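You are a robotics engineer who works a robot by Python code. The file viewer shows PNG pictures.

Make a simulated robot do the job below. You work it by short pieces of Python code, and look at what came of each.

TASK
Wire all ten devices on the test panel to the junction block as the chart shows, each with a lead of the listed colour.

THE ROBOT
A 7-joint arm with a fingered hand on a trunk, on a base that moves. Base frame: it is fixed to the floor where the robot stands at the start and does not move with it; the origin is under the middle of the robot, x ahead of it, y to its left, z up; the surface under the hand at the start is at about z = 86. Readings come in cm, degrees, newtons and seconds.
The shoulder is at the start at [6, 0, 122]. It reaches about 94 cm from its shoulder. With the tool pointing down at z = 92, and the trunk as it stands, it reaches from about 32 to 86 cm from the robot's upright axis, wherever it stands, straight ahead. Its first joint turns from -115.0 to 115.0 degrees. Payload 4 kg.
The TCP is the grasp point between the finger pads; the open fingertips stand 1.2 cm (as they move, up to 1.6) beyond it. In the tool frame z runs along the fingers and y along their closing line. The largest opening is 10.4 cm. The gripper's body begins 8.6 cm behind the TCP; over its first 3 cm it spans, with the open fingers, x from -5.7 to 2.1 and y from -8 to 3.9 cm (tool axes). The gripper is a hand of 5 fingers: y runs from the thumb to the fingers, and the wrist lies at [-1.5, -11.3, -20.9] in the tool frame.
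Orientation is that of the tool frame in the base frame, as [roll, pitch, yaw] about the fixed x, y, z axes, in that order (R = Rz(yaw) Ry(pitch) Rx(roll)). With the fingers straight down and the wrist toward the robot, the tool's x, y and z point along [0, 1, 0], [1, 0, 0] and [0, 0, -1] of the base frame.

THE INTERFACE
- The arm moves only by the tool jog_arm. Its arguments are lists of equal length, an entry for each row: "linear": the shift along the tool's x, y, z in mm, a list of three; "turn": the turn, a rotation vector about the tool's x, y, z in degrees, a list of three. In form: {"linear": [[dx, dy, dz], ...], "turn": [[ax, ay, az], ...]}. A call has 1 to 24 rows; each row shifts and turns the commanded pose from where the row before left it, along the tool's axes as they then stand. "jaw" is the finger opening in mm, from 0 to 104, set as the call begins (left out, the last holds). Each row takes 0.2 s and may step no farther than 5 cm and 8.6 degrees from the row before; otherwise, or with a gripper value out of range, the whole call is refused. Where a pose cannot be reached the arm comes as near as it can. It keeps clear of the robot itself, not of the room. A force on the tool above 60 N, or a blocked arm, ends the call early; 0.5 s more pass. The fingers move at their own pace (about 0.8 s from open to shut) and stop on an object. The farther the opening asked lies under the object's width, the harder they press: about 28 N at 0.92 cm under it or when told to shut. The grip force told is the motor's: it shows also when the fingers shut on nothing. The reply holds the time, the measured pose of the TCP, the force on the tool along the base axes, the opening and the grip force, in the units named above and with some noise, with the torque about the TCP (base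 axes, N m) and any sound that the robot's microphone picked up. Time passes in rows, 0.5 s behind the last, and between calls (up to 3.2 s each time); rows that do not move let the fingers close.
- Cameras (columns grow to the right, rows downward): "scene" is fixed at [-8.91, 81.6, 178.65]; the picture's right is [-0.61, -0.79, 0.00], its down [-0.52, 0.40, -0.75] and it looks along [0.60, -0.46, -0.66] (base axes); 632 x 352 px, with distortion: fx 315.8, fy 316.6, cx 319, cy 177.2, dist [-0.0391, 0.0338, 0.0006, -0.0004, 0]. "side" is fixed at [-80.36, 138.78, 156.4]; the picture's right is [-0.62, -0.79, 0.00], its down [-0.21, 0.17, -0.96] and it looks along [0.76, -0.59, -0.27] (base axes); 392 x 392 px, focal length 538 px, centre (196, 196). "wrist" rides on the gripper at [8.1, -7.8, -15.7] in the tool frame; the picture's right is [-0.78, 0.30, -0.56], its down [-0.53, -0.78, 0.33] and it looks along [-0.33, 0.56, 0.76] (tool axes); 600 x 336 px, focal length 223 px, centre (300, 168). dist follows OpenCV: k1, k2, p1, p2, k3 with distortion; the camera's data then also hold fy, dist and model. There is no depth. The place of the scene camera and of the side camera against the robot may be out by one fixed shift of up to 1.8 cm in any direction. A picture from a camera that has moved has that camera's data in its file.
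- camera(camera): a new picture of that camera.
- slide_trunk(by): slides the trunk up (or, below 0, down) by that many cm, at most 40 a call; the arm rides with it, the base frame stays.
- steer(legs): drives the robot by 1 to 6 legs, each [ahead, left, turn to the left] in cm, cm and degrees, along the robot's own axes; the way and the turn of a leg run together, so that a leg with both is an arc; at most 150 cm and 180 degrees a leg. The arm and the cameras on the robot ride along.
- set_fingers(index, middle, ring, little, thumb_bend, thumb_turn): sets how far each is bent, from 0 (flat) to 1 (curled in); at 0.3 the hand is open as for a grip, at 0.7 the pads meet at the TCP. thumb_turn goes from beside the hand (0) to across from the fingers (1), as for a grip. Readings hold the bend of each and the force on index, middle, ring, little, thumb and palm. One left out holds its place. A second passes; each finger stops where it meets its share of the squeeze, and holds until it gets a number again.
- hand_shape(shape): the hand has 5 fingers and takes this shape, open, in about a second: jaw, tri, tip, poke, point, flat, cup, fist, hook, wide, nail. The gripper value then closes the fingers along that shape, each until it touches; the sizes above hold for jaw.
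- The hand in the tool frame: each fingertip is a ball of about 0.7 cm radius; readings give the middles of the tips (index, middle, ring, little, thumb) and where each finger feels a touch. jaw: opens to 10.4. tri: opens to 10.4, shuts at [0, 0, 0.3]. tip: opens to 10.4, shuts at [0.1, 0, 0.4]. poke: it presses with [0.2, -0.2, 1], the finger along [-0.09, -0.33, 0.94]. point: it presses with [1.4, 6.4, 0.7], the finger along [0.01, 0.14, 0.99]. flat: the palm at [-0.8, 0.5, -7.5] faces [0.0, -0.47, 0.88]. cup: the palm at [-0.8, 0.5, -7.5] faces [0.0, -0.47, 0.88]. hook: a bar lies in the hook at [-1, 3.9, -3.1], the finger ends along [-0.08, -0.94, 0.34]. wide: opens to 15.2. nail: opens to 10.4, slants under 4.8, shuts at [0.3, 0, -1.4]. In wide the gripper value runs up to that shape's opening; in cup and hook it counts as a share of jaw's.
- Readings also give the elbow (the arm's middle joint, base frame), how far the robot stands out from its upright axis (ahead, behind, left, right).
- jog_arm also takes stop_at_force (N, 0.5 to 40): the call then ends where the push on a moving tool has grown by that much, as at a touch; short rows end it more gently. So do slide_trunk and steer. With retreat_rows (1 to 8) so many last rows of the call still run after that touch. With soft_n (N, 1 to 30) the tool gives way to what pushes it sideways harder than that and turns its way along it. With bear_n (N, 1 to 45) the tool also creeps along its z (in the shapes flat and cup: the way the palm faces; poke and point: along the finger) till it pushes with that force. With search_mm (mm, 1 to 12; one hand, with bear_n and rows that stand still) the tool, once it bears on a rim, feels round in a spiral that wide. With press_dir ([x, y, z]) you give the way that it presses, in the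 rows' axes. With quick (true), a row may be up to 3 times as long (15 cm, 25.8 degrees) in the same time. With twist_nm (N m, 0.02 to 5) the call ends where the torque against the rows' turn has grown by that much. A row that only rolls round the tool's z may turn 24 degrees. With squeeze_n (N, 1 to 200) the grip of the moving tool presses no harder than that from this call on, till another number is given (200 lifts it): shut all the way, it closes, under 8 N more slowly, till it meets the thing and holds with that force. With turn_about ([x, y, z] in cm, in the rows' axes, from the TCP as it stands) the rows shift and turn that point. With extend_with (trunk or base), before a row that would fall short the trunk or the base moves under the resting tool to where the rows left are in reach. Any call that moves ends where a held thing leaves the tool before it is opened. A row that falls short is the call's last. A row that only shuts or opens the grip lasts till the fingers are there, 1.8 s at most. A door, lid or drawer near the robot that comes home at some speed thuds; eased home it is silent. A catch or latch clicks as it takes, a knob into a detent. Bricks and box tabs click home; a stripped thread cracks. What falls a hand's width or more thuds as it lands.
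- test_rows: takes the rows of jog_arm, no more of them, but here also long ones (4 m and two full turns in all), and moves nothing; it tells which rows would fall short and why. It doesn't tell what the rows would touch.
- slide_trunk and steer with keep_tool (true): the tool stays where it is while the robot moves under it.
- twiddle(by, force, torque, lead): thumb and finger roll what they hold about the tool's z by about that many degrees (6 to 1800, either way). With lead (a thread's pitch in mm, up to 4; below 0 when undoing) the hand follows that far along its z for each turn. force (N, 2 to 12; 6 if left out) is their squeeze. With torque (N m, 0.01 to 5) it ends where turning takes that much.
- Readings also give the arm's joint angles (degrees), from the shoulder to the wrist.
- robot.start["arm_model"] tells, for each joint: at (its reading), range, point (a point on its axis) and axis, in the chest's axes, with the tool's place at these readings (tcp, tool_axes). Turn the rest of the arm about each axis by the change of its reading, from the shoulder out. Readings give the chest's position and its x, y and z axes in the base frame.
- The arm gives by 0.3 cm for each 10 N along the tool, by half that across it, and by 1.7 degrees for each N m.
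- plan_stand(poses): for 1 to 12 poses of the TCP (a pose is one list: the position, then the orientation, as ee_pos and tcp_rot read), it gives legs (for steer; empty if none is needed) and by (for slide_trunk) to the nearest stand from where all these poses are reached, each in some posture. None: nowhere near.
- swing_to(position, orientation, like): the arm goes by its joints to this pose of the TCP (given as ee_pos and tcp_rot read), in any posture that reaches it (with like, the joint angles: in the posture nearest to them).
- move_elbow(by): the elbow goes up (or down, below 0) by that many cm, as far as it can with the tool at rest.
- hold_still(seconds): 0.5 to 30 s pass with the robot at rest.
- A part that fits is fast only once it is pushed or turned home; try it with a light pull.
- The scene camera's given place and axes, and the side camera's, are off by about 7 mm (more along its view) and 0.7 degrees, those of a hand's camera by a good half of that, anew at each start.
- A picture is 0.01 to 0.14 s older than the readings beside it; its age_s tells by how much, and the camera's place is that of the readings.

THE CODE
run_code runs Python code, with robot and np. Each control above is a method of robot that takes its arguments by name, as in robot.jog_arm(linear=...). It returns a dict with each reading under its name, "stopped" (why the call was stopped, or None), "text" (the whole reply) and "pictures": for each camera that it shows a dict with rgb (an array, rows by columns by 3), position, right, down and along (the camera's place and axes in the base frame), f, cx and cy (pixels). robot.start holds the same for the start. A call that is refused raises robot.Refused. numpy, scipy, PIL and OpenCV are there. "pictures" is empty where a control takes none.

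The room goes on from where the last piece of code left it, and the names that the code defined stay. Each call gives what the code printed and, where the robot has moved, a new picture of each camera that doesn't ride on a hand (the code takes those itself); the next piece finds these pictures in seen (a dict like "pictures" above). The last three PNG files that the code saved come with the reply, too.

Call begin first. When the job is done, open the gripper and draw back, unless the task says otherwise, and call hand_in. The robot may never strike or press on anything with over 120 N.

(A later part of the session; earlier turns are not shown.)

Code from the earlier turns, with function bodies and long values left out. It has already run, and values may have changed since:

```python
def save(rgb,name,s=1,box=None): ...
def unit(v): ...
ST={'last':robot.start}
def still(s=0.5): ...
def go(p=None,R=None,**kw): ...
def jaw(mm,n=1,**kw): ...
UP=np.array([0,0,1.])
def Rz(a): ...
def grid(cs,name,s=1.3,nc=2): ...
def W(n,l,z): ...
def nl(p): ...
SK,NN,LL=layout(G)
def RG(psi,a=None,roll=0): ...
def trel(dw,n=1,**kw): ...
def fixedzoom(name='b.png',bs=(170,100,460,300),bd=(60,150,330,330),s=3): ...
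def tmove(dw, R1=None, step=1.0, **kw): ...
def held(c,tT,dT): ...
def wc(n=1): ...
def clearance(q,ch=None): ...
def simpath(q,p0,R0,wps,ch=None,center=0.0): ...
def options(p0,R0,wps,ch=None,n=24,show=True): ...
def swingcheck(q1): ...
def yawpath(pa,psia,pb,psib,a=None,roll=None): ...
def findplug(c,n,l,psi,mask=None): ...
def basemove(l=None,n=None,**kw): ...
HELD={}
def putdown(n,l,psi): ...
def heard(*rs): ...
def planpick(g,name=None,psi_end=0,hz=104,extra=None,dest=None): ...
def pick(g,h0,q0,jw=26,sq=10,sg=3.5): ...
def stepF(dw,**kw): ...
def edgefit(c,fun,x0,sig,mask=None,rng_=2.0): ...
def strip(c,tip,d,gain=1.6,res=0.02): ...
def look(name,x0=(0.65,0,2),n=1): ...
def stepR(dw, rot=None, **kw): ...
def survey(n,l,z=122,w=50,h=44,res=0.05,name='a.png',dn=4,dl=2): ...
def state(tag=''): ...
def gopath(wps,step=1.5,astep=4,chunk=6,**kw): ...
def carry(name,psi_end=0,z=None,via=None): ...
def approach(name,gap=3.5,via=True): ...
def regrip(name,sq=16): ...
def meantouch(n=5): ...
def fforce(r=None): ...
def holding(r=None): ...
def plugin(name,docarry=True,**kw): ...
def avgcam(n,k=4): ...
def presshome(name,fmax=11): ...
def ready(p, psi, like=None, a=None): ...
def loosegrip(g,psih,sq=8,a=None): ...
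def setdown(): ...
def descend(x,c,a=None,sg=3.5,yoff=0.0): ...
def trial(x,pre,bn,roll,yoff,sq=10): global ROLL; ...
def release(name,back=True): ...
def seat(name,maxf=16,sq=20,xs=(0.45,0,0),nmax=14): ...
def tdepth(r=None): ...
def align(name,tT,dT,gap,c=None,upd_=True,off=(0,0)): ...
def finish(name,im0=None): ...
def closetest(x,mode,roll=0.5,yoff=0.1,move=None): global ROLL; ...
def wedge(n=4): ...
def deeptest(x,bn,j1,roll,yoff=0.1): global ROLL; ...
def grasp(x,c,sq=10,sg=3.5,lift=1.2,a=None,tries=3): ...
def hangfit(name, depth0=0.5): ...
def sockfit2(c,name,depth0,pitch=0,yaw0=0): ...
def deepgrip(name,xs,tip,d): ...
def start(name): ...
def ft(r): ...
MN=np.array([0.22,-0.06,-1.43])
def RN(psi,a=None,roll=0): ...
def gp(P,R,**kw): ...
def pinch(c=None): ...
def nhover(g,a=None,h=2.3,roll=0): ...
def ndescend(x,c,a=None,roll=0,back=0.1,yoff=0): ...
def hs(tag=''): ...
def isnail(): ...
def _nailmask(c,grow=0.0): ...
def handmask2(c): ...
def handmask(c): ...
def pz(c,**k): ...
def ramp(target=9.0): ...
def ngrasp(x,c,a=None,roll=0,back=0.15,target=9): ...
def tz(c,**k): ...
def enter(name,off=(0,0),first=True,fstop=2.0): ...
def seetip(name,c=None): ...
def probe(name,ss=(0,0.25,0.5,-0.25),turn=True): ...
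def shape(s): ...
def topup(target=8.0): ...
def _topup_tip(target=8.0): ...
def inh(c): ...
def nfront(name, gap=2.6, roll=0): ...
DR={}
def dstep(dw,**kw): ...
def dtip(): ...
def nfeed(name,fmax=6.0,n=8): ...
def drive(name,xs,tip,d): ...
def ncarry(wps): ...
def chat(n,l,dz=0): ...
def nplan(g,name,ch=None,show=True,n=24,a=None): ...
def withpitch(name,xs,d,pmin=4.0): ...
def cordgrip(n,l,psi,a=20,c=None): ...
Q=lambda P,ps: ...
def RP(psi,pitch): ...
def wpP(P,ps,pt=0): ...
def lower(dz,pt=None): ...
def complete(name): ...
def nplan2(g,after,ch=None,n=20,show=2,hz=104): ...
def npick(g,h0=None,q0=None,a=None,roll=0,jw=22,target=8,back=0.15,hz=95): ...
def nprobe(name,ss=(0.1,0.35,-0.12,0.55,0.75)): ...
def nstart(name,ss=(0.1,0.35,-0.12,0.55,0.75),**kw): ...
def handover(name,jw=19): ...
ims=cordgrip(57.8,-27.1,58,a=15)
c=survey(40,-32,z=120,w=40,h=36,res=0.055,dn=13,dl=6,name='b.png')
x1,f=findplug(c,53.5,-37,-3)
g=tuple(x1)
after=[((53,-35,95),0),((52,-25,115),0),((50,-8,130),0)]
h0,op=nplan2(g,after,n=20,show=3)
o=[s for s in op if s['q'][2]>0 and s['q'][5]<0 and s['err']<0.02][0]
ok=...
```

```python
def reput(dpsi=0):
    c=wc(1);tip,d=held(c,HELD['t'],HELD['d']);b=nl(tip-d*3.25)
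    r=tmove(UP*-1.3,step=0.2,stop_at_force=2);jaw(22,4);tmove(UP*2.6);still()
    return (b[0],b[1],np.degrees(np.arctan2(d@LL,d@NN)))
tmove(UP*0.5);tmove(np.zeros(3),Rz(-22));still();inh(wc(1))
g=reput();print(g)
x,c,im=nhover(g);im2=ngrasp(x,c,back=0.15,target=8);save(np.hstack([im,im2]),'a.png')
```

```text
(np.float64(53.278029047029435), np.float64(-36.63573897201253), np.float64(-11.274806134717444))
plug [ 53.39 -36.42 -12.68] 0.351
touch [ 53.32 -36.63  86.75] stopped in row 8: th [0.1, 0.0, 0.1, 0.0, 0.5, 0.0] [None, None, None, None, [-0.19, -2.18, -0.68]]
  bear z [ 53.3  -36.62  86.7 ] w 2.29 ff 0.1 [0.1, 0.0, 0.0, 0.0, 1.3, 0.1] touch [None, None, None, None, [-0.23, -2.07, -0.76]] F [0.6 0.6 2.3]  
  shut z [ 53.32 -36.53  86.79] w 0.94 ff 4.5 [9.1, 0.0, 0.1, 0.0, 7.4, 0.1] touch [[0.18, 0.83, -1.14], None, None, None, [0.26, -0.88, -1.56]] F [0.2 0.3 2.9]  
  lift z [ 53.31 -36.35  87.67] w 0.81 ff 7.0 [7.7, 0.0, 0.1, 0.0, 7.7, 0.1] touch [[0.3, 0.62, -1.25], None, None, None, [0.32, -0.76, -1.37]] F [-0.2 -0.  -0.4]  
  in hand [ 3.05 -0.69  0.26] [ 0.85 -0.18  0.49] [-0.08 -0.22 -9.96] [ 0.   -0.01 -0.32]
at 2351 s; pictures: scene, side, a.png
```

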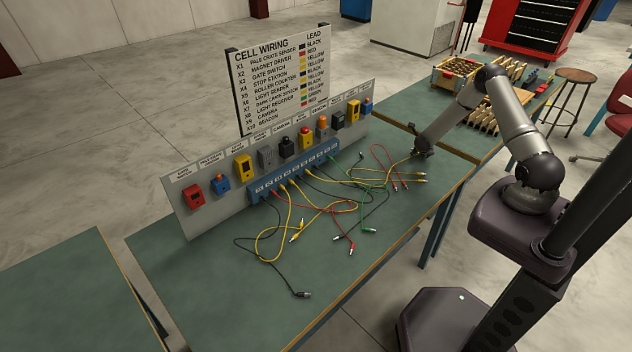

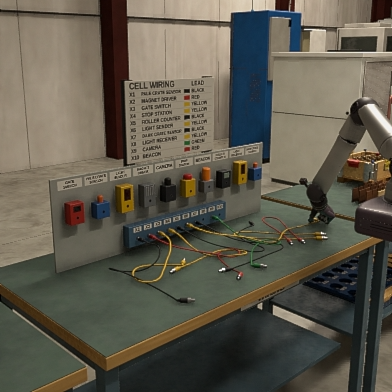

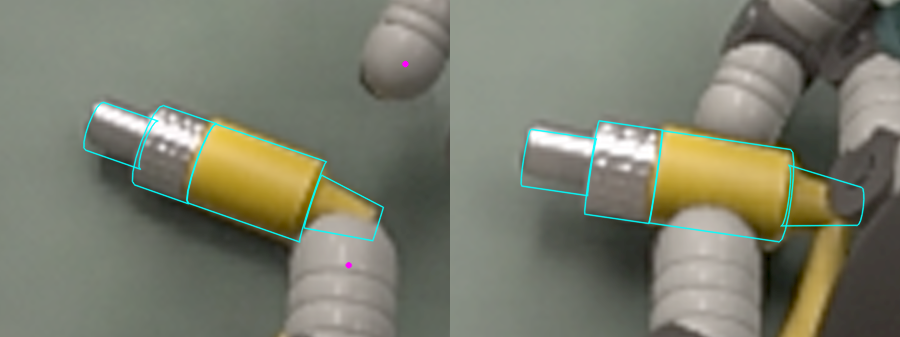

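```python
ok=ncarry(after);still();print(inh(wc(1)))
if ok:
    basemove(l=14);ok=ncarry([((51,15,135),0)])
if ok:
    basemove(l=33);ok=ncarry([((55,35,127),0)]);basemove(l=42,n=-3);hs();still();c=wc(1);print(inh(c));state()
fixedzoom('b.png',bs=(200,60,470,320),bd=(60,100,340,330),s=3)
```

```text
carry z [ 52.82 -35.01  94.84] w 0.81 ff 7.2 [7.7, 0.1, 0.0, 0.0, 7.8, 0.0] touch [[0.31, 0.64, -1.33], None, None, None, [0.29, -0.81, -1.41]] F [-0.1  0.2 -0.4]  
 carry z [ 51.9  -25.05 115.13] w 0.8 ff 6.7 [7.6, 0.0, 0.0, 0.1, 7.7, 0.0] touch [[0.29, 0.61, -1.24], None, None, None, [0.31, -0.78, -1.36]] F [-0.9  0.9 -0.1]  
 carry z [ 50.08  -8.08 129.76] w 0.8 ff 6.8 [7.6, 0.0, 0.1, 0.0, 7.8, 0.0] touch [[0.32, 0.59, -1.34], None, None, None, [0.21, -0.76, -1.31]] F [ 0.1 -0.5 -0.3]  
(array([ 3.08, -0.63,  0.27]), array([ 0.86, -0.14,  0.49]))
base [ -3.06  14.08  -0.   121.73] None
 carry z [ 50.99  15.01 135.08] w 0.8 ff 7.3 [7.7, 0.1, 0.1, 0.0, 7.7, 0.0] touch [[0.27, 0.62, -1.29], None, None, None, [0.32, -0.76, -1.42]] F [ 0.9 -0.2 -0.2]  
base [ -3.11  32.9   -0.01 121.74] None
 carry z [ 54.95  35.13 127.03] w 0.8 ff 7.1 [7.6, 0.0, 0.0, 0.1, 7.7, 0.0] touch [[0.34, 0.54, -1.28], None, None, None, [0.28, -0.85, -1.37]] F [ 0.5 -0.2 -0.2]  
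base [ -3.06  41.94  -0.01 121.79] None
 z [ 54.88  44.09 127.21] w 0.8 ff 7.1 [7.7, 0.0, 0.1, 0.0, 7.7, 0.0] touch [[0.27, 0.66, -1.26], None, None, None, [0.27, -0.77, -1.34]] F [ 0.7 -0.4 -0.8]  
(array([ 3.07, -0.6 ,  0.27]), array([ 0.86, -0.14,  0.49]))
 tcp [ 55.4   43.98 125.87] q [ 16.  21.  43.  94. 117. -74. -34.] clear 43.9 25.8 w 0.8 ff 6.8 [7.8, 0.1, 0.0, 0.0, 7.7, 0.0]
at 2374 s; pictures: scene, side, b.png
```

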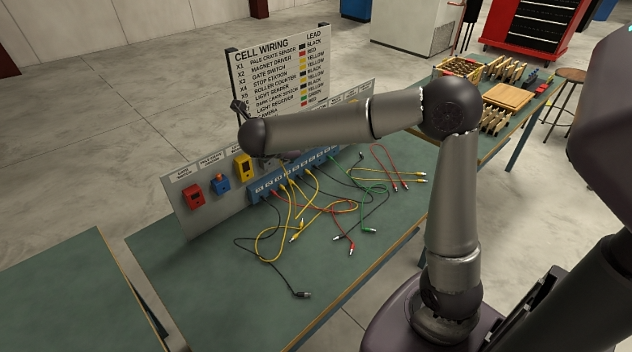

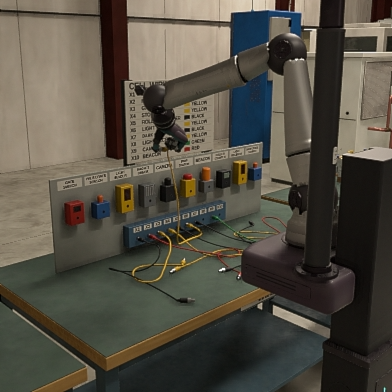

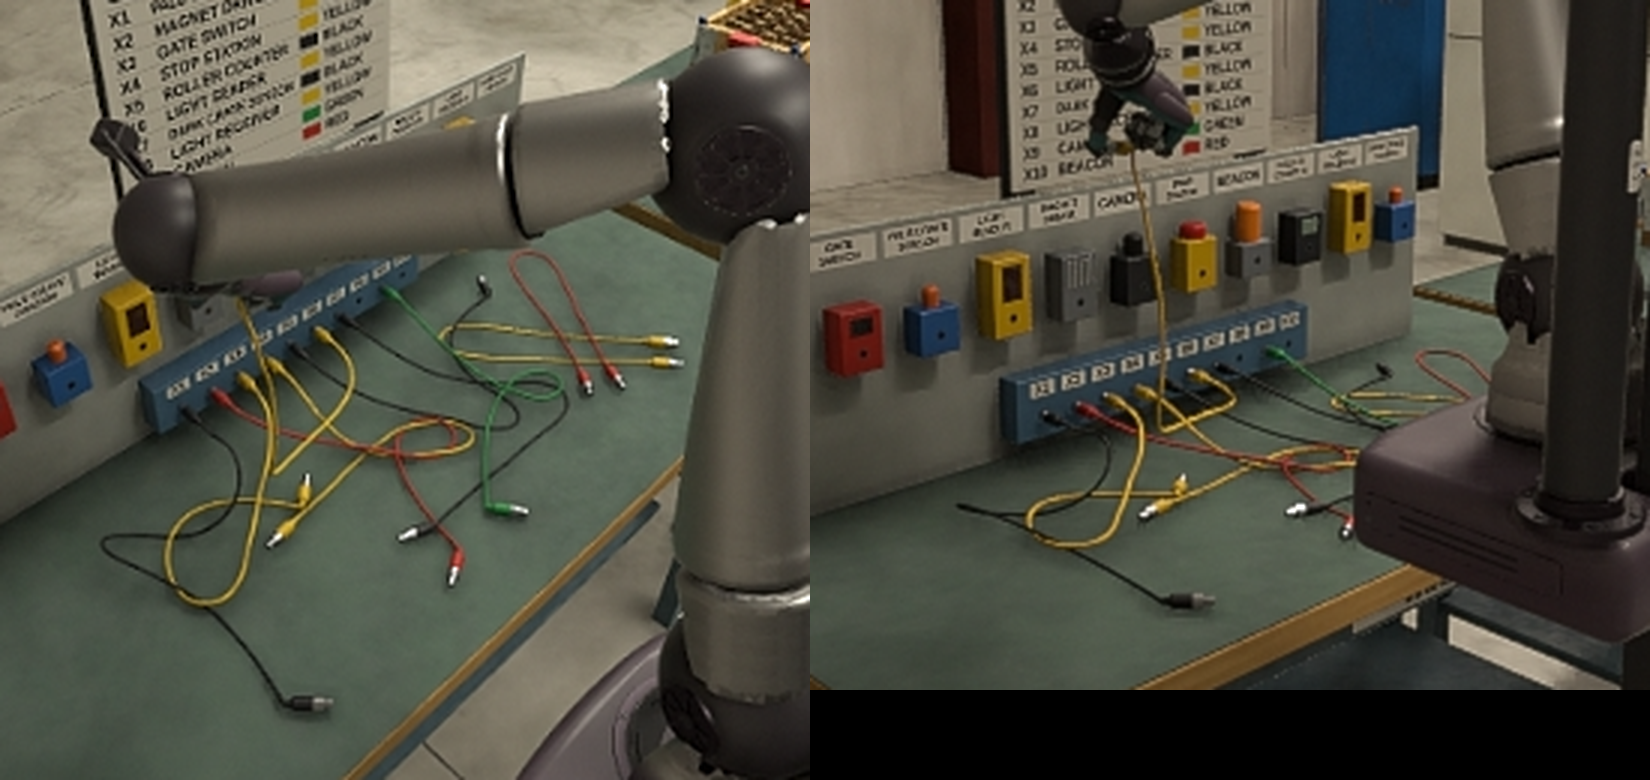

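```python
ok=ncarry([((68,42,123),0),((69,41.8,107),0)])
if ok: ok=nstart('sender',ss=(0.1,0.35,-0.15,-0.4,0.55,-0.65,0.75));state()
```

```text
carry z [ 68.11  42.04 122.86] w 0.8 ff 6.5 [7.7, 0.0, 0.1, 0.0, 7.7, 0.1] touch [[0.33, 0.56, -1.3], None, None, None, [0.31, -0.71, -1.44]] F [-0.7 -0.3 -0.7]  
 carry z [ 68.97  41.89 107.11] w 0.8 ff 6.7 [7.6, 0.0, 0.0, 0.1, 7.7, 0.0] touch [[0.28, 0.54, -1.29], None, None, None, [0.31, -0.73, -1.56]] F [ 0.1 -0.1 -0.2]  
  front: tip [-3.21  0.32 -0.12] yaw 2.7 F [ 0.   0.  -0.5] 7.1
 loc [('sender', 0.97), ('magnet', 0.95)] shift [-0.03 -0.02  0.07] res 0.8
  front: tip [-2.6  -0.21 -0.04] yaw -2.7 F [-0.2  0.2 -0.2] 7.0
  probe 0.1 steps 5 tip [ 0.34  0.41 -0.09] yaw 4.5 F [-3.21  0.62  0.09] 9.3 0.82
  feed: pinch [-2.92  0.06 -0.02] tip [0.44 0.51 0.02] yaw 5.8 F [-4.58  0.27 -0.48] 9.5 0.81 
  feed: pinch [-2.79  0.1   0.09] tip [0.6  0.19 0.01] yaw 0.2 F [-4.5   0.21 -0.51] 9.6 0.81 
started True
 tcp [ 74.92  41.56 103.08] q [  0.  70.  30.  49. 101. -75. -30.] clear 21.7 1.7 w 0.81 ff 9.7 [9.6, 0.1, 0.0, 0.1, 9.7, 0.1]
at 2395 s; pictures: scene, side, a.png
```

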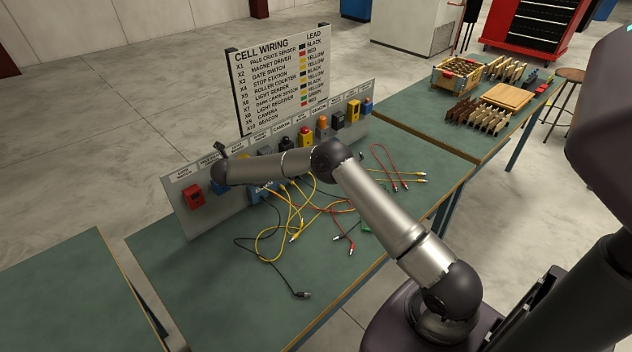

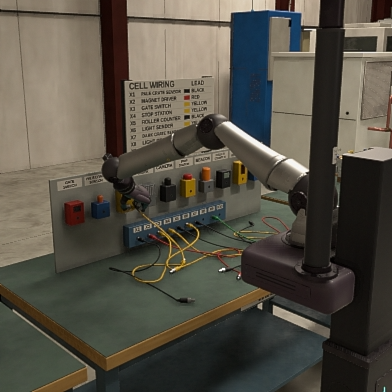

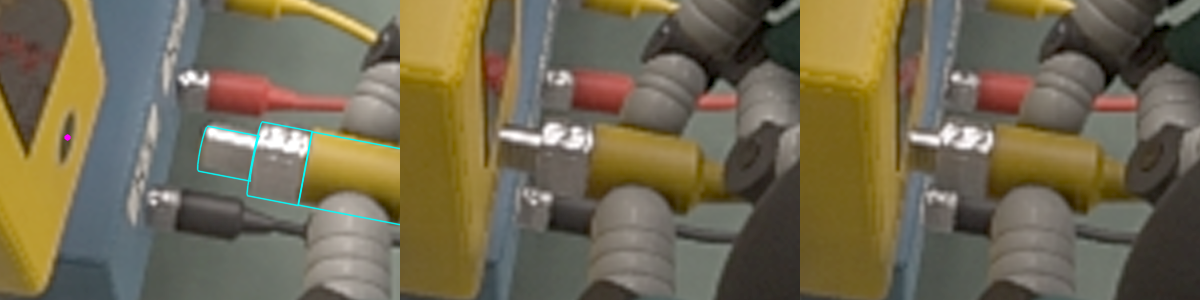

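```python
def npush(name,fmax=13,n=9):
    ims=[];f_=nl(np.array(ST['last']['mean force']));snap=False;extra=0
    for i in range(n):
        m=np.hypot(f_[1],f_[2]+0.4)
        r,f_=dstep(NN*(0.2 if (m<1.3 and -f_[0]<fmax) else 0.0)+LL*np.clip(f_[1]*0.05,-0.1,0.1)+UP*np.clip((f_[2]+0.4)*0.05,-0.1,0.1))
        c=wc(1);t,d=inh(c);e=nl(dtip()-SK[name]);e[0]+=0.02*f_[0];ims.append(tz(c,gain=1.6,half=50,s=3))
        print('  push: tip',e,'yaw %.1f'%np.degrees(nl(DR['R']@d)[1]),'F',f_,r['finger forces'][0],r['gripper_width'],heard(r))
        if 'snap' in heard(r): snap=True
        if snap:
            extra+=1
            if (extra>1 and -f_[0]>10) or extra>3: break
        elif -f_[0]>fmax and m<1: break
        if not holding() or abs(f_[2])>4 or abs(f_[1])>4: break
    return snap,ims
snap,ims=npush('sender');grid(ims,'a.png',1,4);print(snap)
```

```text
push: tip [0.69 0.09 0.  ] yaw -1.2 F [-7.47  0.35 -0.47] 10.6 0.83 
  push: tip [0.74 0.02 0.  ] yaw -2.3 F [-10.78   0.36  -0.48] 11.8 0.85 
  push: tip [ 0.81  0.01 -0.  ] yaw -2.7 F [-12.45  -0.16  -1.05] 12.0 0.84 
  push: tip [ 0.82 -0.01 -0.03] yaw -3.3 F [-11.53   0.4   -0.07] 11.4 0.84 
  push: tip [ 0.78  0.05 -0.02] yaw -3.3 F [-11.27   0.03   0.  ] 11.3 0.84 
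  push: tip [0.84 0.01 0.  ] yaw -4.4 F [-11.55  -0.39   0.74] 11.5 0.85 
  push: tip [0.73 0.51 0.06] yaw 3.8 F [-10.56  -0.4    0.16] 11.1 0.84 
  push: tip [0.83 0.35 0.09] yaw 1.0 F [-10.52  -0.16   0.28] 10.8 0.84 
  push: tip [0.75 0.39 0.12] yaw 0.9 F [-9.7  -0.74 -0.11] 11.2 0.83 
False
at 2404 s; pictures: scene, side, a.png
```

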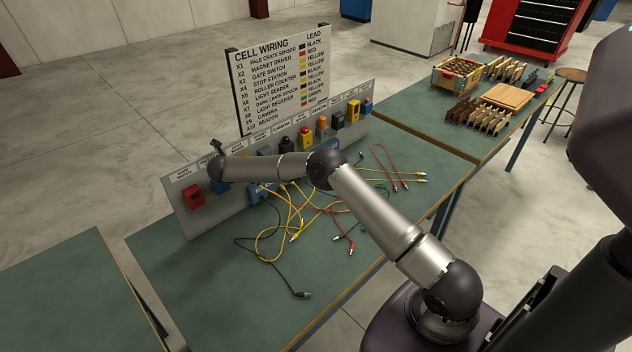

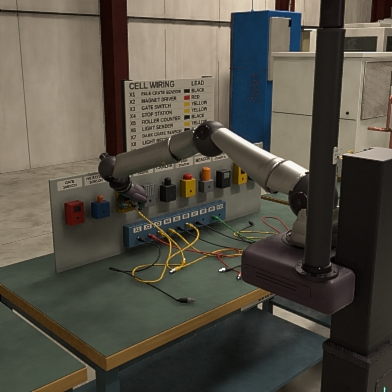

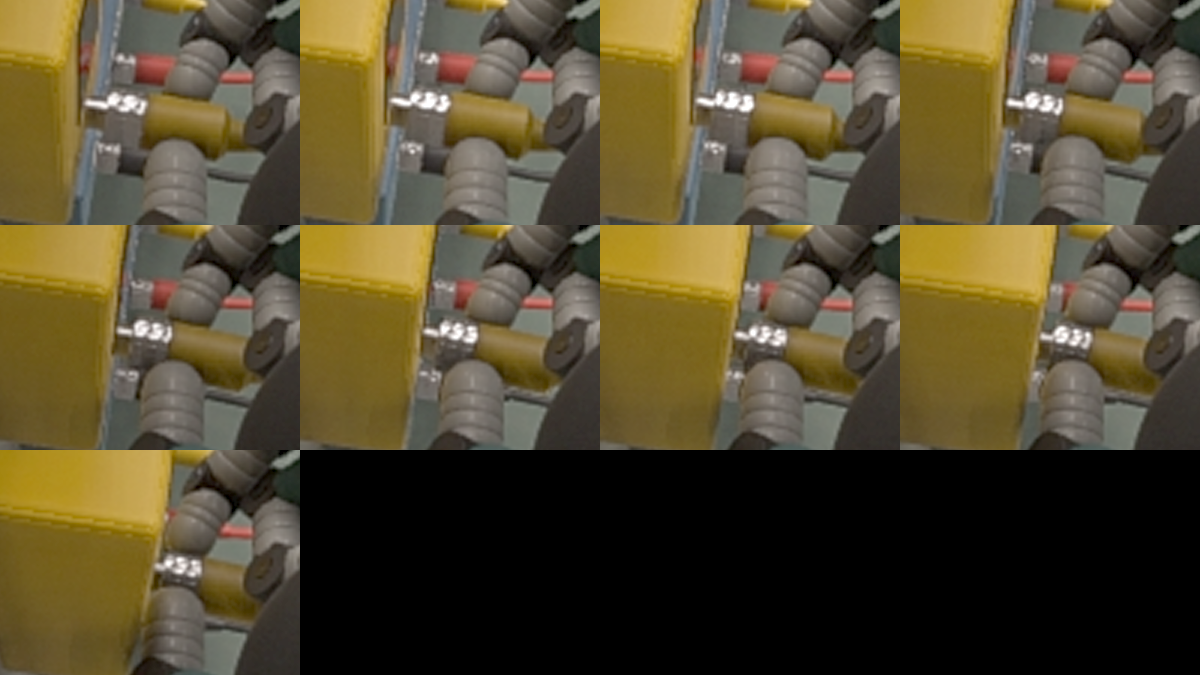

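```python
trel(NN*-0.25);jaw(21,3);tmove(NN*-1.0+UP*0.5);still()
complete('sender')
```

```text
open [0.0, 0.0, 0.0, 0.1, 0.0, 0.1] 1.83 
   hang: views [ 0.53  0.02 -0.39] [0.57 0.01 1.29] pitch 5.1 yaw 1.6 -> [0.6  0.03 1.9 ]
   deep grip w 1.41 [10.1, 0.0, 0.0, 0.1, 9.8, 0.0] (array([0.2 , 0.15]), array([0.34, 0.08])) [-0.31 -0.57  1.35]
   seen [ 0.69 -0.03  0.61] pinch [-2.72 -0.16 -0.13] | push 0.24 [-7.96  0.03  0.02] 18.8  
   seen [ 0.65 -0.07  0.61] pinch [-2.69 -0.2  -0.1 ] | push 0.24 [-11.85  -0.3    0.26] 19.3  
   seen [ 0.69 -0.06  0.61] pinch [-2.64 -0.05  0.11] | push 0.24 [-10.16  -0.3    0.08] 19.1 snap 
no sockets
   seen [ 1.13 -0.   -2.47] pinch [-2.2   0.07 -0.08] | push 0.2 [-13.48  -0.15  -0.59] 19.4  
 released; depth fit [1.15 0.03 1.29]   
RESULT sender True
 tcp [ 71.94  41.97 107.54] q [  4.  58.  31.  68.  97. -69. -20.] clear 27.6 5.2 w 2.31 ff 0.1 [0.1, 0.0, 0.1, 0.0, 0.0, 0.1]
at 2443 s; pictures: scene, side, b.png, a.png
```

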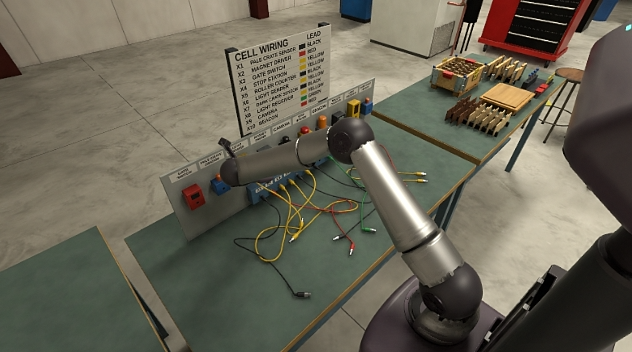

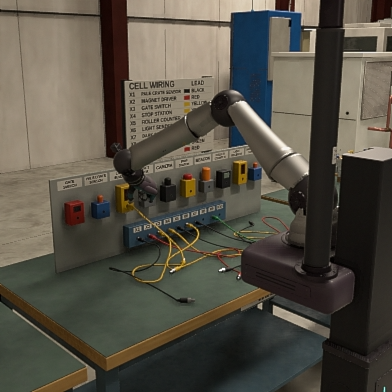

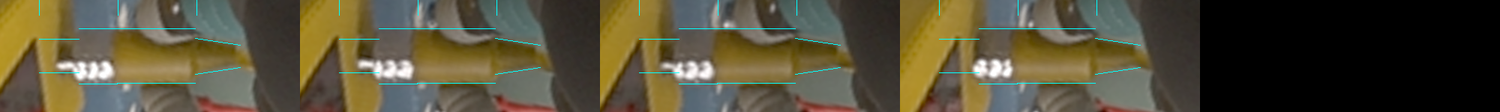

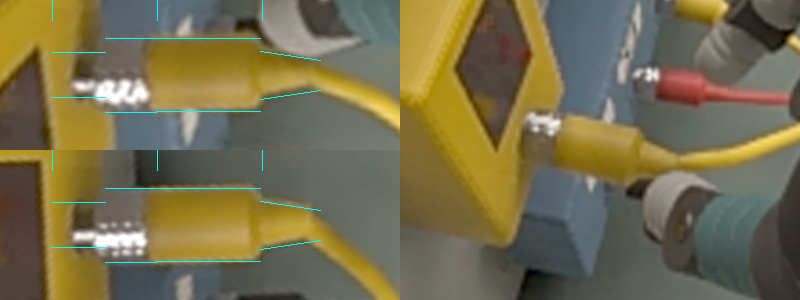

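```python
c=survey(38,34,z=124,w=60,h=52,res=0.055,dn=16,dl=6);save(c['rgb'],'b.png',1.6)
```

```text
survey tcp [ 40.39  31.87 104.96] q [ 60.  21.  45. 130. 123. -21. -44.] clear 46.8 18.3 w 2.31 ff 0.0 [0.1, 0.0, 0.0, 0.0, 0.0, 0.0]
at 2448 s; pictures: scene, side, a.png, b.png
```

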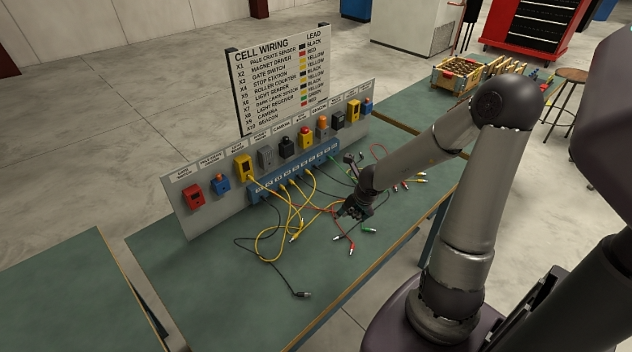

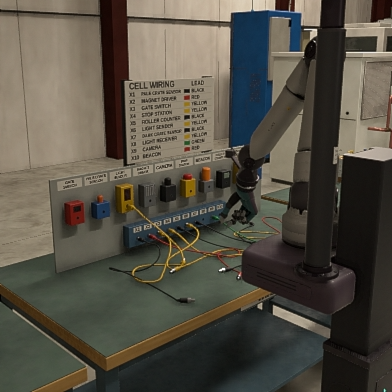

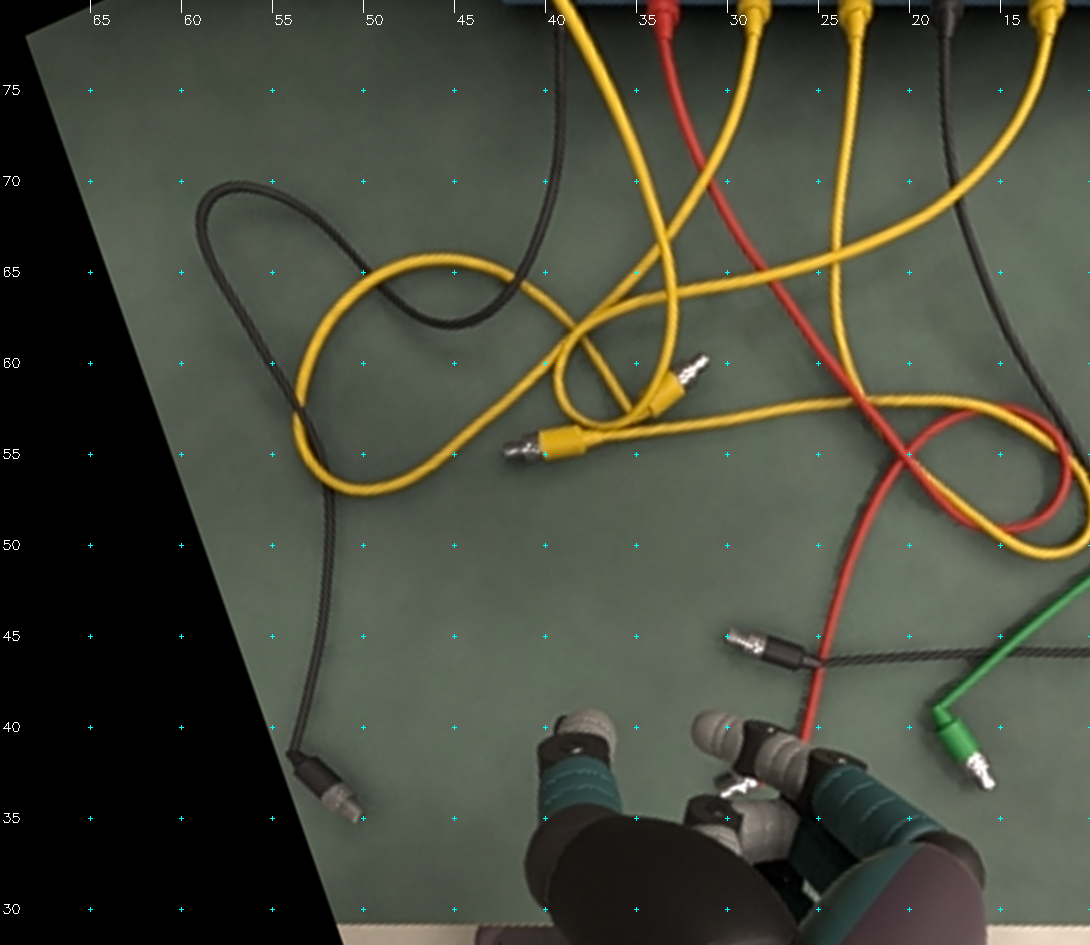

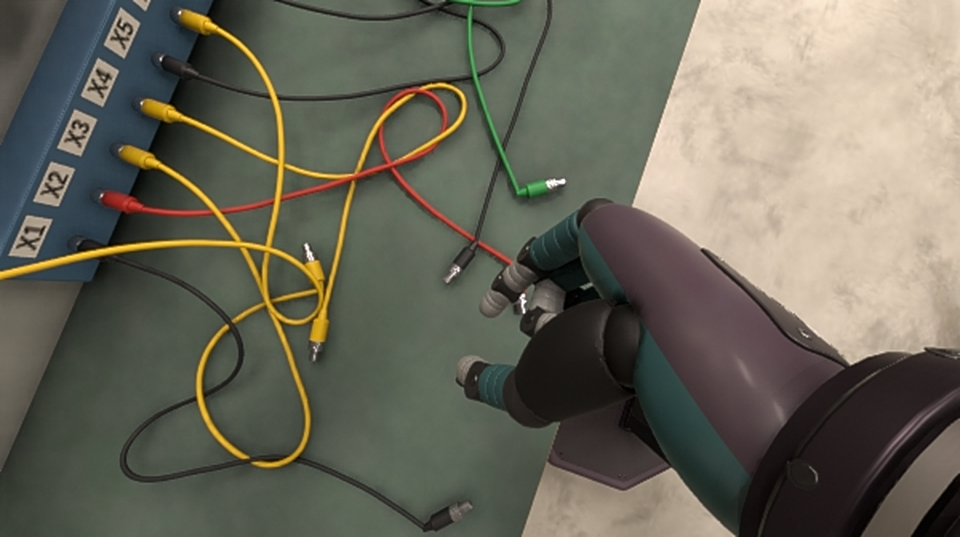

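```python
go(W(50,30,112),RG(20),step=2.5);basemove(l=-16,n=-4)
g=(44,-12.8,147)
after=[((44,-13,92),147),((45,-24,97),150),((45,-41,90),150)]
h0,op=nplan2(g,after,n=24,show=3)
o=[s for s in op if s['err']<0.02][0]
ok=npick(g,h0,o['q0'],a=20,target=6);print(ok)
```

```text
base [ -4.04 -15.67  -0.   121.84] None
   [ 49.  58.  48.  91.   9.  59. -62.] -> [ 55.  86.  36.  46.  -4.  85. -87.] {'margin': 29.56, 'err': 0.0, 'arm': 19.0, 'hand': 0.03, 'elbow': 124.58, 'trav': 84.02, 'score': 48.34}
   [ 58.  72.  68.  91. -17.  60. -44.] -> [ 61.  92.  58.  46. -26.  88. -79.] {'margin': 27.11, 'err': 0.0, 'arm': 17.3, 'hand': 0.03, 'elbow': 120.42, 'trav': 80.02, 'score': 41.02}
   [  -4.   50.  -29.   91. -115.  -86.   82.] -> [  28.   85.  -32.   46. -119.  -98.   70.] {'margin': 16.96, 'err': 0.0, 'arm': 19.99, 'hand': 0.03, 'elbow': 125.2, 'trav': 77.73, 'score': 36.69}
over tcp [ 45.04 -13.4   93.46] q [ 47.  65.  44.  96.   2.  38. -72.] clear 30.8 9.0 w 2.17 ff 0.1 [0.0, 0.0, 0.1, 0.1, 0.0, 0.0]  
plug [ 44.29 -13.07 151.26] 0.165
touch [ 44.33 -13.16  87.35] stopped in row 3: th [0.1, 0.0, 0.0, 0.0, 0.0, 0.1] None
  bear z [ 44.28 -13.09  87.04] w 2.11 ff 0.1 [1.0, 0.0, 0.0, 0.1, 0.1, 0.0] touch [[-0.17, 3.89, -2.07], None, None, None, None] F [ 0.1 -0.   0.1]  
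  shut z [ 44.39 -13.19  86.79] w 1.06 ff 5.1 [6.1, 0.0, 0.0, 0.0, 6.1, 0.0] touch [[0.33, 0.67, -1.35], None, None, None, [0.32, -0.82, -1.5]] F [-0.1 -0.9  3.3]  
  lift z [ 44.22 -13.12  87.74] w 0.86 ff 6.2 [5.4, 0.0, 0.1, 0.0, 5.5, 0.0] touch [[0.26, 0.59, -1.25], None, None, None, [0.17, -0.9, -1.29]] F [-0.  -0.2  0. ]  
  in hand [ 3.41 -0.28 -0.15] [ 0.94 -0.    0.34] [ 0.01 -0.06  0.  ] [0. 0. 0.]
True
at 2476 s; pictures: scene, side, a.png
```

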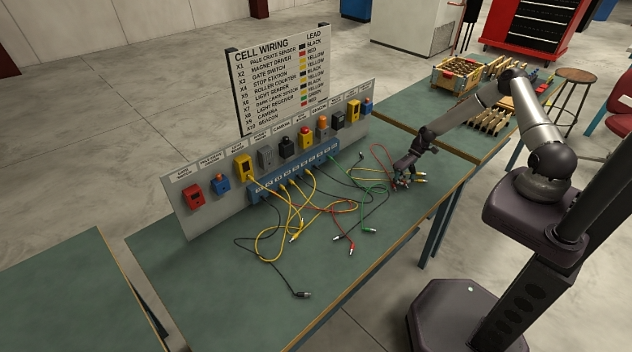

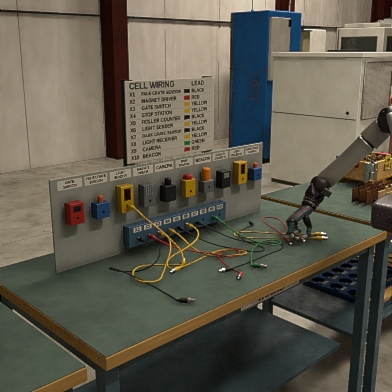

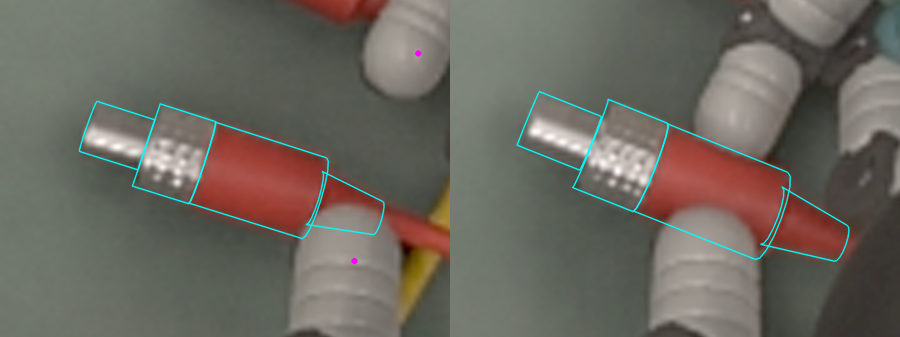

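```python
def ncarry(wps,a=None):
    for P,psi in wps:
        ok=gopath([(W(*P)-RN(psi,a)@MN,RN(psi,a))]);r=ST['last'];print(' carry',nl(pinch()).round(1),'w',r['gripper_width'],r['finger forces'][0],'F',nl(np.array(r['wrist_force'])).round(1),'clear',np.round(clearance(np.array(r['joint angles']))[:2],1))
        if not ok: return False
    return True
def nput(jw=22):
    r=tmove(UP*(87.4-pinch()[2]),step=0.5,stop_at_force=3)
    r=tmove(UP*-1.0,step=0.2,stop_at_force=2.5);hs('down');jaw(jw,4);tmove(UP*5,step=1)
if ncarry([((44,-13,93),151),((43,-25,97),151),((45,-40,92),155),((45,-41,88.5),155)],a=20): nput()
go(W(46,-32,104),RG(90),step=2)
c=survey(40,-26,z=124,w=60,h=50,res=0.06,dn=17,dl=6)
```

```text
carry [ 44.  -12.9  92.9] w 0.86 5.5 F [-0.2  0.2 -0.6] clear [29.1  7. ]
 carry [ 43.  -25.2  97. ] w 0.86 5.5 F [ 0.3 -0.1  0.3] clear [31.5 11.2]
 carry [ 44.9 -39.9  92.1] w 0.85 5.4 F [ 0.5 -0.1  1.1] clear [23.3  6.2]
 carry [ 44.9 -41.2  88.5] w 0.85 5.4 F [-0.4  0.8  0. ] clear [20.   2.6]
down z [ 45.15 -41.08  87.04] w 0.82 ff 7.4 [7.0, 0.0, 0.0, 0.1, 7.0, 0.0] touch [[0.33, 0.61, -1.2], None, None, None, [0.41, -0.77, -1.29]] F [0.4 0.2 0.9]  stopped in row 4: the for
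survey tcp [ 36.25 -27.94 104.99] q [ -1.  14. -28. 134.  30.  13.  51.] clear 47.6 18.3 w 2.37 ff 0.0 [0.0, 0.0, 0.0, 0.0, 0.0, 0.0]
at 2497 s; pictures: scene, side, a.png
```

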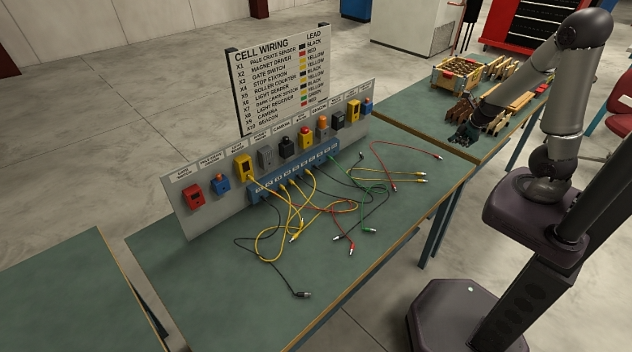

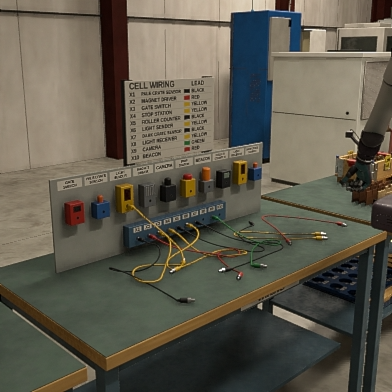

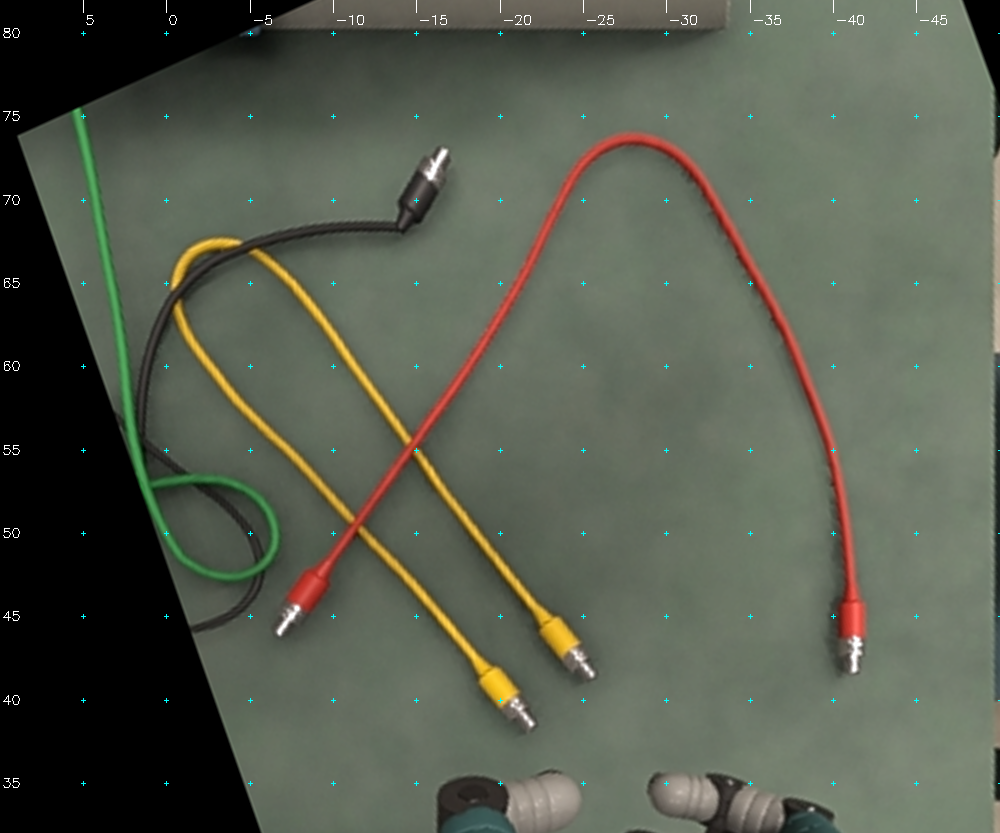

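```python
x1,f=findplug(c,46.4,-8.4,144);print(x1,f);g=tuple(x1)
after=[((46,-9,95),144),((52,-9,99),96),((59,-8,100),48),((66,-4,97),0),((74.6,-3.4,91.6),0)]
h0,op=nplan2(g,after,n=24,show=3)
o=[s for s in op if s['q'][2]>0 and s['q'][5]<0 and s['err']<0.02][0]
ok=npick(g,h0,o['q0'],a=27,jw=20,back=0.35);print(ok)
```

```text
[ 46.68  -8.75 141.5 ] 0.17964823342567598
   [ 55.  76.  73.  91. -24.  55. -32.] -> [-21.  87.   2.  31. 125. -63. -33.] {'margin': 28.91, 'err': 0.0, 'arm': 18.18, 'hand': 0.03, 'elbow': 120.05, 'trav': 261.91, 'score': 36.65}
   [  -4.   49.  -22.   91. -113.  -77.   90.] -> [-35.  96. -65.  31.  22.  58. 128.] {'margin': 28.92, 'err': 0.0, 'arm': 20.39, 'hand': 0.03, 'elbow': 118.29, 'trav': 234.49, 'score': 35.56}
   [ 37.  53.  37.  91.  25.  55. -66.] -> [ -7.  96.  65.  31.  61. -80. -32.] {'margin': 23.09, 'err': 0.0, 'arm': 19.05, 'hand': 0.03, 'elbow': 118.17, 'trav': 218.39, 'score': 30.11}
!! swing too close 32.750503580297035 6.946281303765818 94.77676465733785
None
at 2497 s; pictures: none, as the robot has not moved
```

```python
go(W(44,-20,116),step=2.5)
h0,op=nplan2(g,after,n=24,show=3,hz=112)
o=[s for s in op if s['q'][2]>0 and s['q'][5]<0 and s['err']<0.02][0];print(swingcheck(o['q0']))
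ok=npick(g,h0,o['q0'],a=27,jw=20,back=0.35);print(ok)
```

```text
[ 56.  70.  80.  90. -21.  60. -27.] -> [-21.  87.   1.  31. 127. -63. -33.] {'margin': 29.04, 'err': 0.0, 'arm': 18.07, 'hand': 0.02, 'elbow': 119.77, 'trav': 271.07, 'score': 36.29}
   [  -6.   40.  -26.   90. -116.  -83.   98.] -> [-35.  95. -64.  31.  20.  58. 128.] {'margin': 29.04, 'err': 0.0, 'arm': 20.47, 'hand': 0.02, 'elbow': 118.48, 'trav': 240.1, 'score': 35.74}
   [ 41.  45.  43.  90.  23.  61. -58.] -> [ -7.  95.  61.  31.  66. -79. -31.] {'margin': 25.59, 'err': 0.0, 'arm': 19.03, 'hand': 0.03, 'elbow': 118.85, 'trav': 222.52, 'score': 33.31}
(np.float64(35.81414605244013), np.float64(11.334302125066674), np.float64(99.023197495286), np.float64(46.67426300022412))
over tcp [47.54 -9.41 93.59] q [ 52.  82.  64.  91. -31.  42. -39.] clear 26.1 8.5 w 1.96 ff 0.0 [0.1, 0.0, 0.1, 0.0, 0.1, 0.1]  
plug [ 46.7   -8.82 142.21] 0.182
touch [46.8  -9.12 86.91] stopped in row 8: th [0.1, 0.0, 0.0, 0.1, 0.0, 0.0] None
  bear z [46.86 -9.08 86.9 ] w 1.97 ff 0.0 [0.0, 0.1, 0.2, 0.0, 0.0, 0.0] touch None F [-0.4  0.2  2.2]  
  shut z [46.91 -9.08 86.89] w 1.21 ff 4.5 [3.1, 0.0, 0.1, 0.0, 3.0, 0.0] touch [[0.33, 0.71, -1.5], None, None, None, [0.23, -0.64, -1.37]] F [1.5 1.1 2.7]  
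  lift z [46.79 -8.92 87.65] w 0.97 ff 7.6 [6.7, 0.1, 0.1, 0.0, 6.6, 0.0] touch [[0.35, 0.68, -1.29], None, None, None, [0.32, -0.78, -1.45]] F [ 0.1  0.  -0.1]  
  in hand [ 3.45 -0.24  0.35] [ 0.89 -0.04  0.45] [ 0.15 -0.02 -2.46] [0. 0. 0.]
True
at 2521 s; pictures: scene, side, a.png
```

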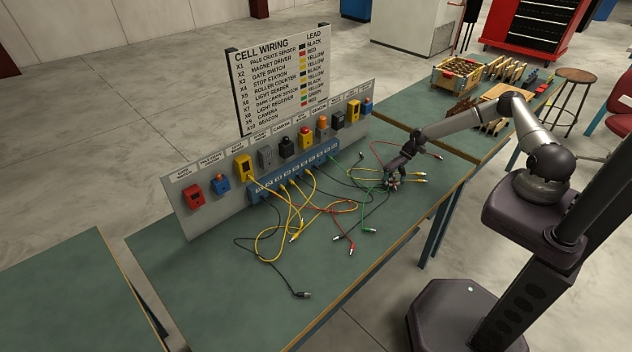

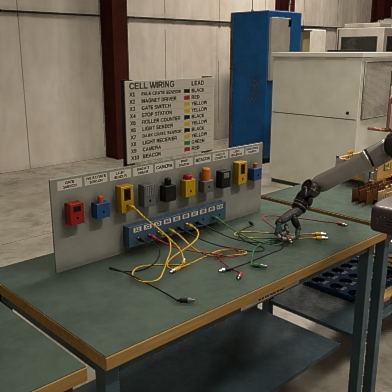

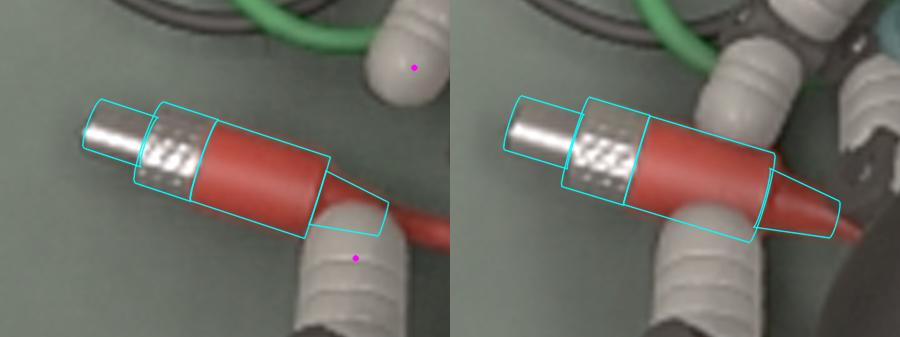

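```python
ok=ncarry([((46.5,-9,95),142),((50,-12,99),96),((54,-14,100),48),((58,-15,100),0)],a=27)
if ok:
    basemove(l=-4,n=-2.5);ok=ncarry([((68.5,-3.4,95),0)],a=27)
if ok: ok=nstart('X10');state()
```

```text
carry [46.5 -8.9 94.9] w 0.98 6.8 F [-0.1  0.4  0. ] clear [26.3  8.5]
 carry [ 50.  -12.2  99. ] w 1.0 7.4 F [0.6 0.3 0.2] clear [34.1 12.6]
 carry [ 54.1 -14.1 100.1] w 1.0 7.5 F [-0.3  0.3 -0.4] clear [37.7 13.8]
 carry [ 58.  -15.   99.9] w 0.96 6.7 F [-0.2 -0.5 -0.3] clear [34.5 13.7]
base [ -2.59  -3.77   0.1  121.92] None
 carry [68.4 -3.4 95. ] w 0.97 6.9 F [-0.6 -0.3 -1. ] clear [24.3  5.9]
  front: tip [-3.31  0.33  0.06] yaw 3.3 F [ 0.1  0.4 -0.1] 8.4
 loc [('X10', 0.9)] shift [-0.12  0.01 -0.02] res 0.2
  front: tip [-2.55 -0.07 -0.18] yaw 0.5 F [-0.2 -0.2 -0.2] 8.5
  probe 0.1 steps 4 tip [ 0.18 -0.17 -0.09] yaw -1.3 F [-4.28  0.31  0.07] 8.8 0.93
  probe 0.35 steps 4 tip [ 0.14 -0.14 -0.32] yaw 0.5 F [-4.55  0.02  0.13] 9.1 0.87
  probe -0.12 steps 3 tip [0.09 0.03 0.11] yaw -1.6 F [-1.94 -0.49 -0.39] 8.5 0.86
  probe 0.55 steps 4 tip [ 0.18 -0.36 -0.5 ] yaw -3.4 F [-4.21 -0.4   0.51] 8.9 0.87
  probe 0.75 steps 4 tip [ 0.22 -0.27 -0.68] yaw -1.5 F [-3.68  0.17  0.21] 8.8 0.86
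started False
 tcp [73.51 -4.1  89.91] q [ -5.  78.  15.  52. 107. -60. -24.] clear 18.7 0.5 w 0.86 ff 9.9 [8.5, 0.0, 0.0, 0.0, 8.5, 0.0]
at 2577 s; pictures: scene, side, a.png
```

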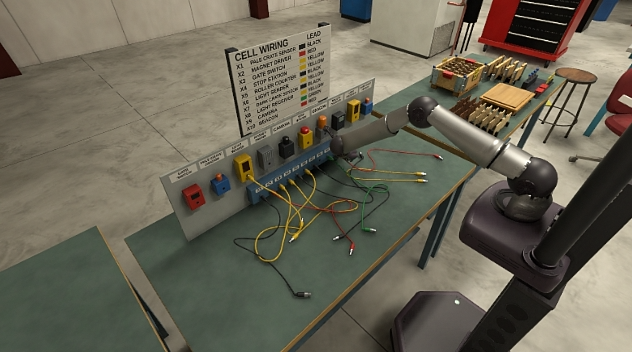

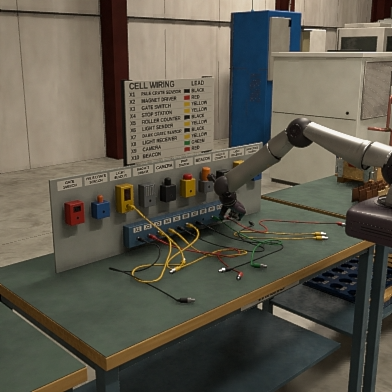

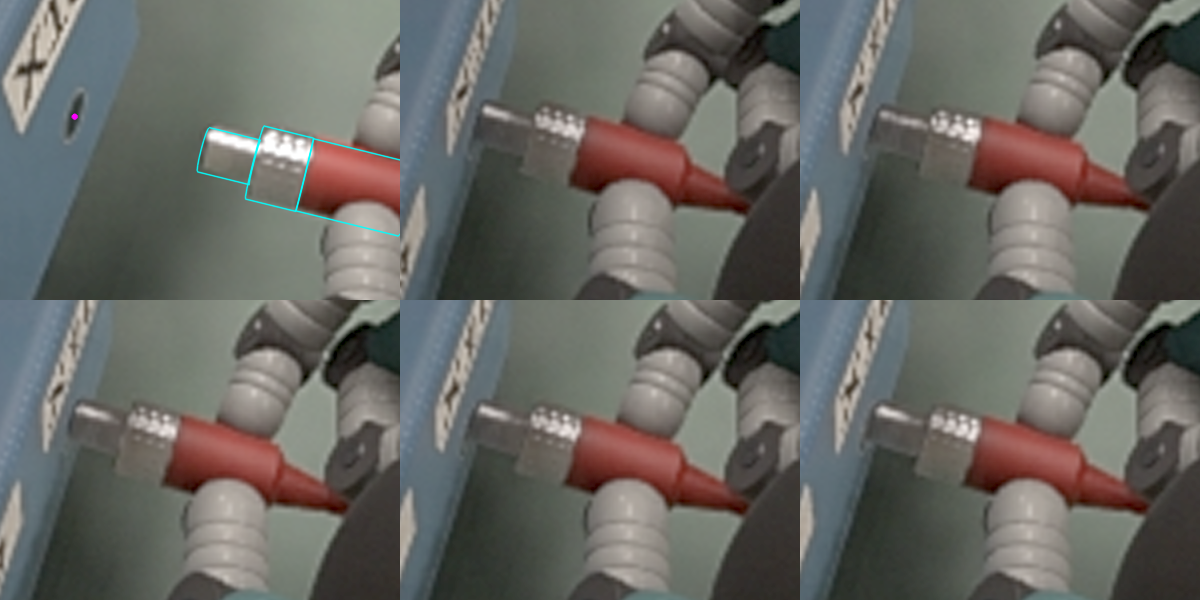

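```python
def nprobe(name,ss=(0.1,0.35,-0.12,0.55,0.75),lat=0.0):
    ims=[];v=dtip()-(DR['p']+DR['cam']);v=unit(v-NN*(v@NN));u=np.cross(v,NN);u*=np.sign(u@LL)
    for s in ss:
        s,la=(s if isinstance(s,tuple) else (s,0.0))
        for it in range(3):
            dw=SK[name]+v*s+u*(la+lat)-NN*0.35-dtip()
            if it and np.linalg.norm(dw)<0.07: break
            n=int(np.ceil(np.linalg.norm(dw)/0.6));trel(dw,n);DR['p']=DR['p']+dw;still();c=wc(2);inh(c)
        f0=nl(np.array(ST['last']['mean force']))
        for i in range(6):
            r,f_=dstep(NN*0.17)
            if f0[0]-f_[0]>1.7 or r['stopped'] or not holding(): break
        c=wc(1);t,d=inh(c);e=nl(dtip()-SK[name]);e[0]+=0.02*f_[0]
        if 0.1<e[0]<=0.25 and -f_[0]<3.2 and holding():
            r,f_=dstep(NN*0.15+LL*np.clip(f_[1]*0.05,-0.1,0.1));c=wc(1);t,d=inh(c);e=nl(dtip()-SK[name]);e[0]+=0.02*f_[0];i+=1
        print('  probe',s,la+lat,'steps',i+1,'tip',e,'across %.2f'%((dtip()-SK[name])@u),'yaw %.1f'%np.degrees(nl(DR['R']@d)[1]),'F',f_,r['finger forces'][0],r['gripper_width'])
        ims.append(tz(c,gain=1.6,half=50,s=4))
        if not holding(): return False,ims
        if e[0]>0.26: HELD['s']=s;return True,ims
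        dstep(NN*-0.6)
    return False,ims
trel(NN*-2.2+UP*0.7+LL*0.3,4)
ok=nstart('X10',ss=((0.1,0.15),(0.35,0.15),(-0.1,0.15),(0.1,0.3),(0.55,0.15)))
```

```text
front: tip [-3.37  0.08 -0.07] yaw 0.0 F [-0.1 -0.  -0. ] 8.5
 loc [('X8', 0.8), ('X10', 0.9)] shift [-0.22  0.15  0.21] res 0.5
  front: tip [-2.67  0.13  0.26] yaw -0.6 F [-0.   0.3 -0.5] 8.5
  probe 0.1 0.15 steps 3 tip [-0.01  0.05 -0.15] across 0.11 yaw -1.4 F [-2.47 -0.19 -0.04] 9.4 0.87
  probe 0.35 0.15 steps 3 tip [ 0.06  0.05 -0.38] across 0.21 yaw -0.1 F [-3.66 -0.43  0.29] 9.4 0.88
  probe -0.1 0.15 steps 4 tip [0.15 0.1  0.03] across 0.08 yaw -0.9 F [-3.76 -0.23  0.78] 9.6 0.94
  probe 0.1 0.3 steps 3 tip [ 0.    0.33 -0.22] across 0.39 yaw 0.9 F [-4.63 -0.94  0.  ] 9.6 0.94
  probe 0.55 0.15 steps 3 tip [-0.03 -0.15 -0.56] across 0.10 yaw -1.7 F [-4.52 -0.25  0.11] 9.6 0.92
started False
at 2612 s; pictures: scene, side, a.png
```

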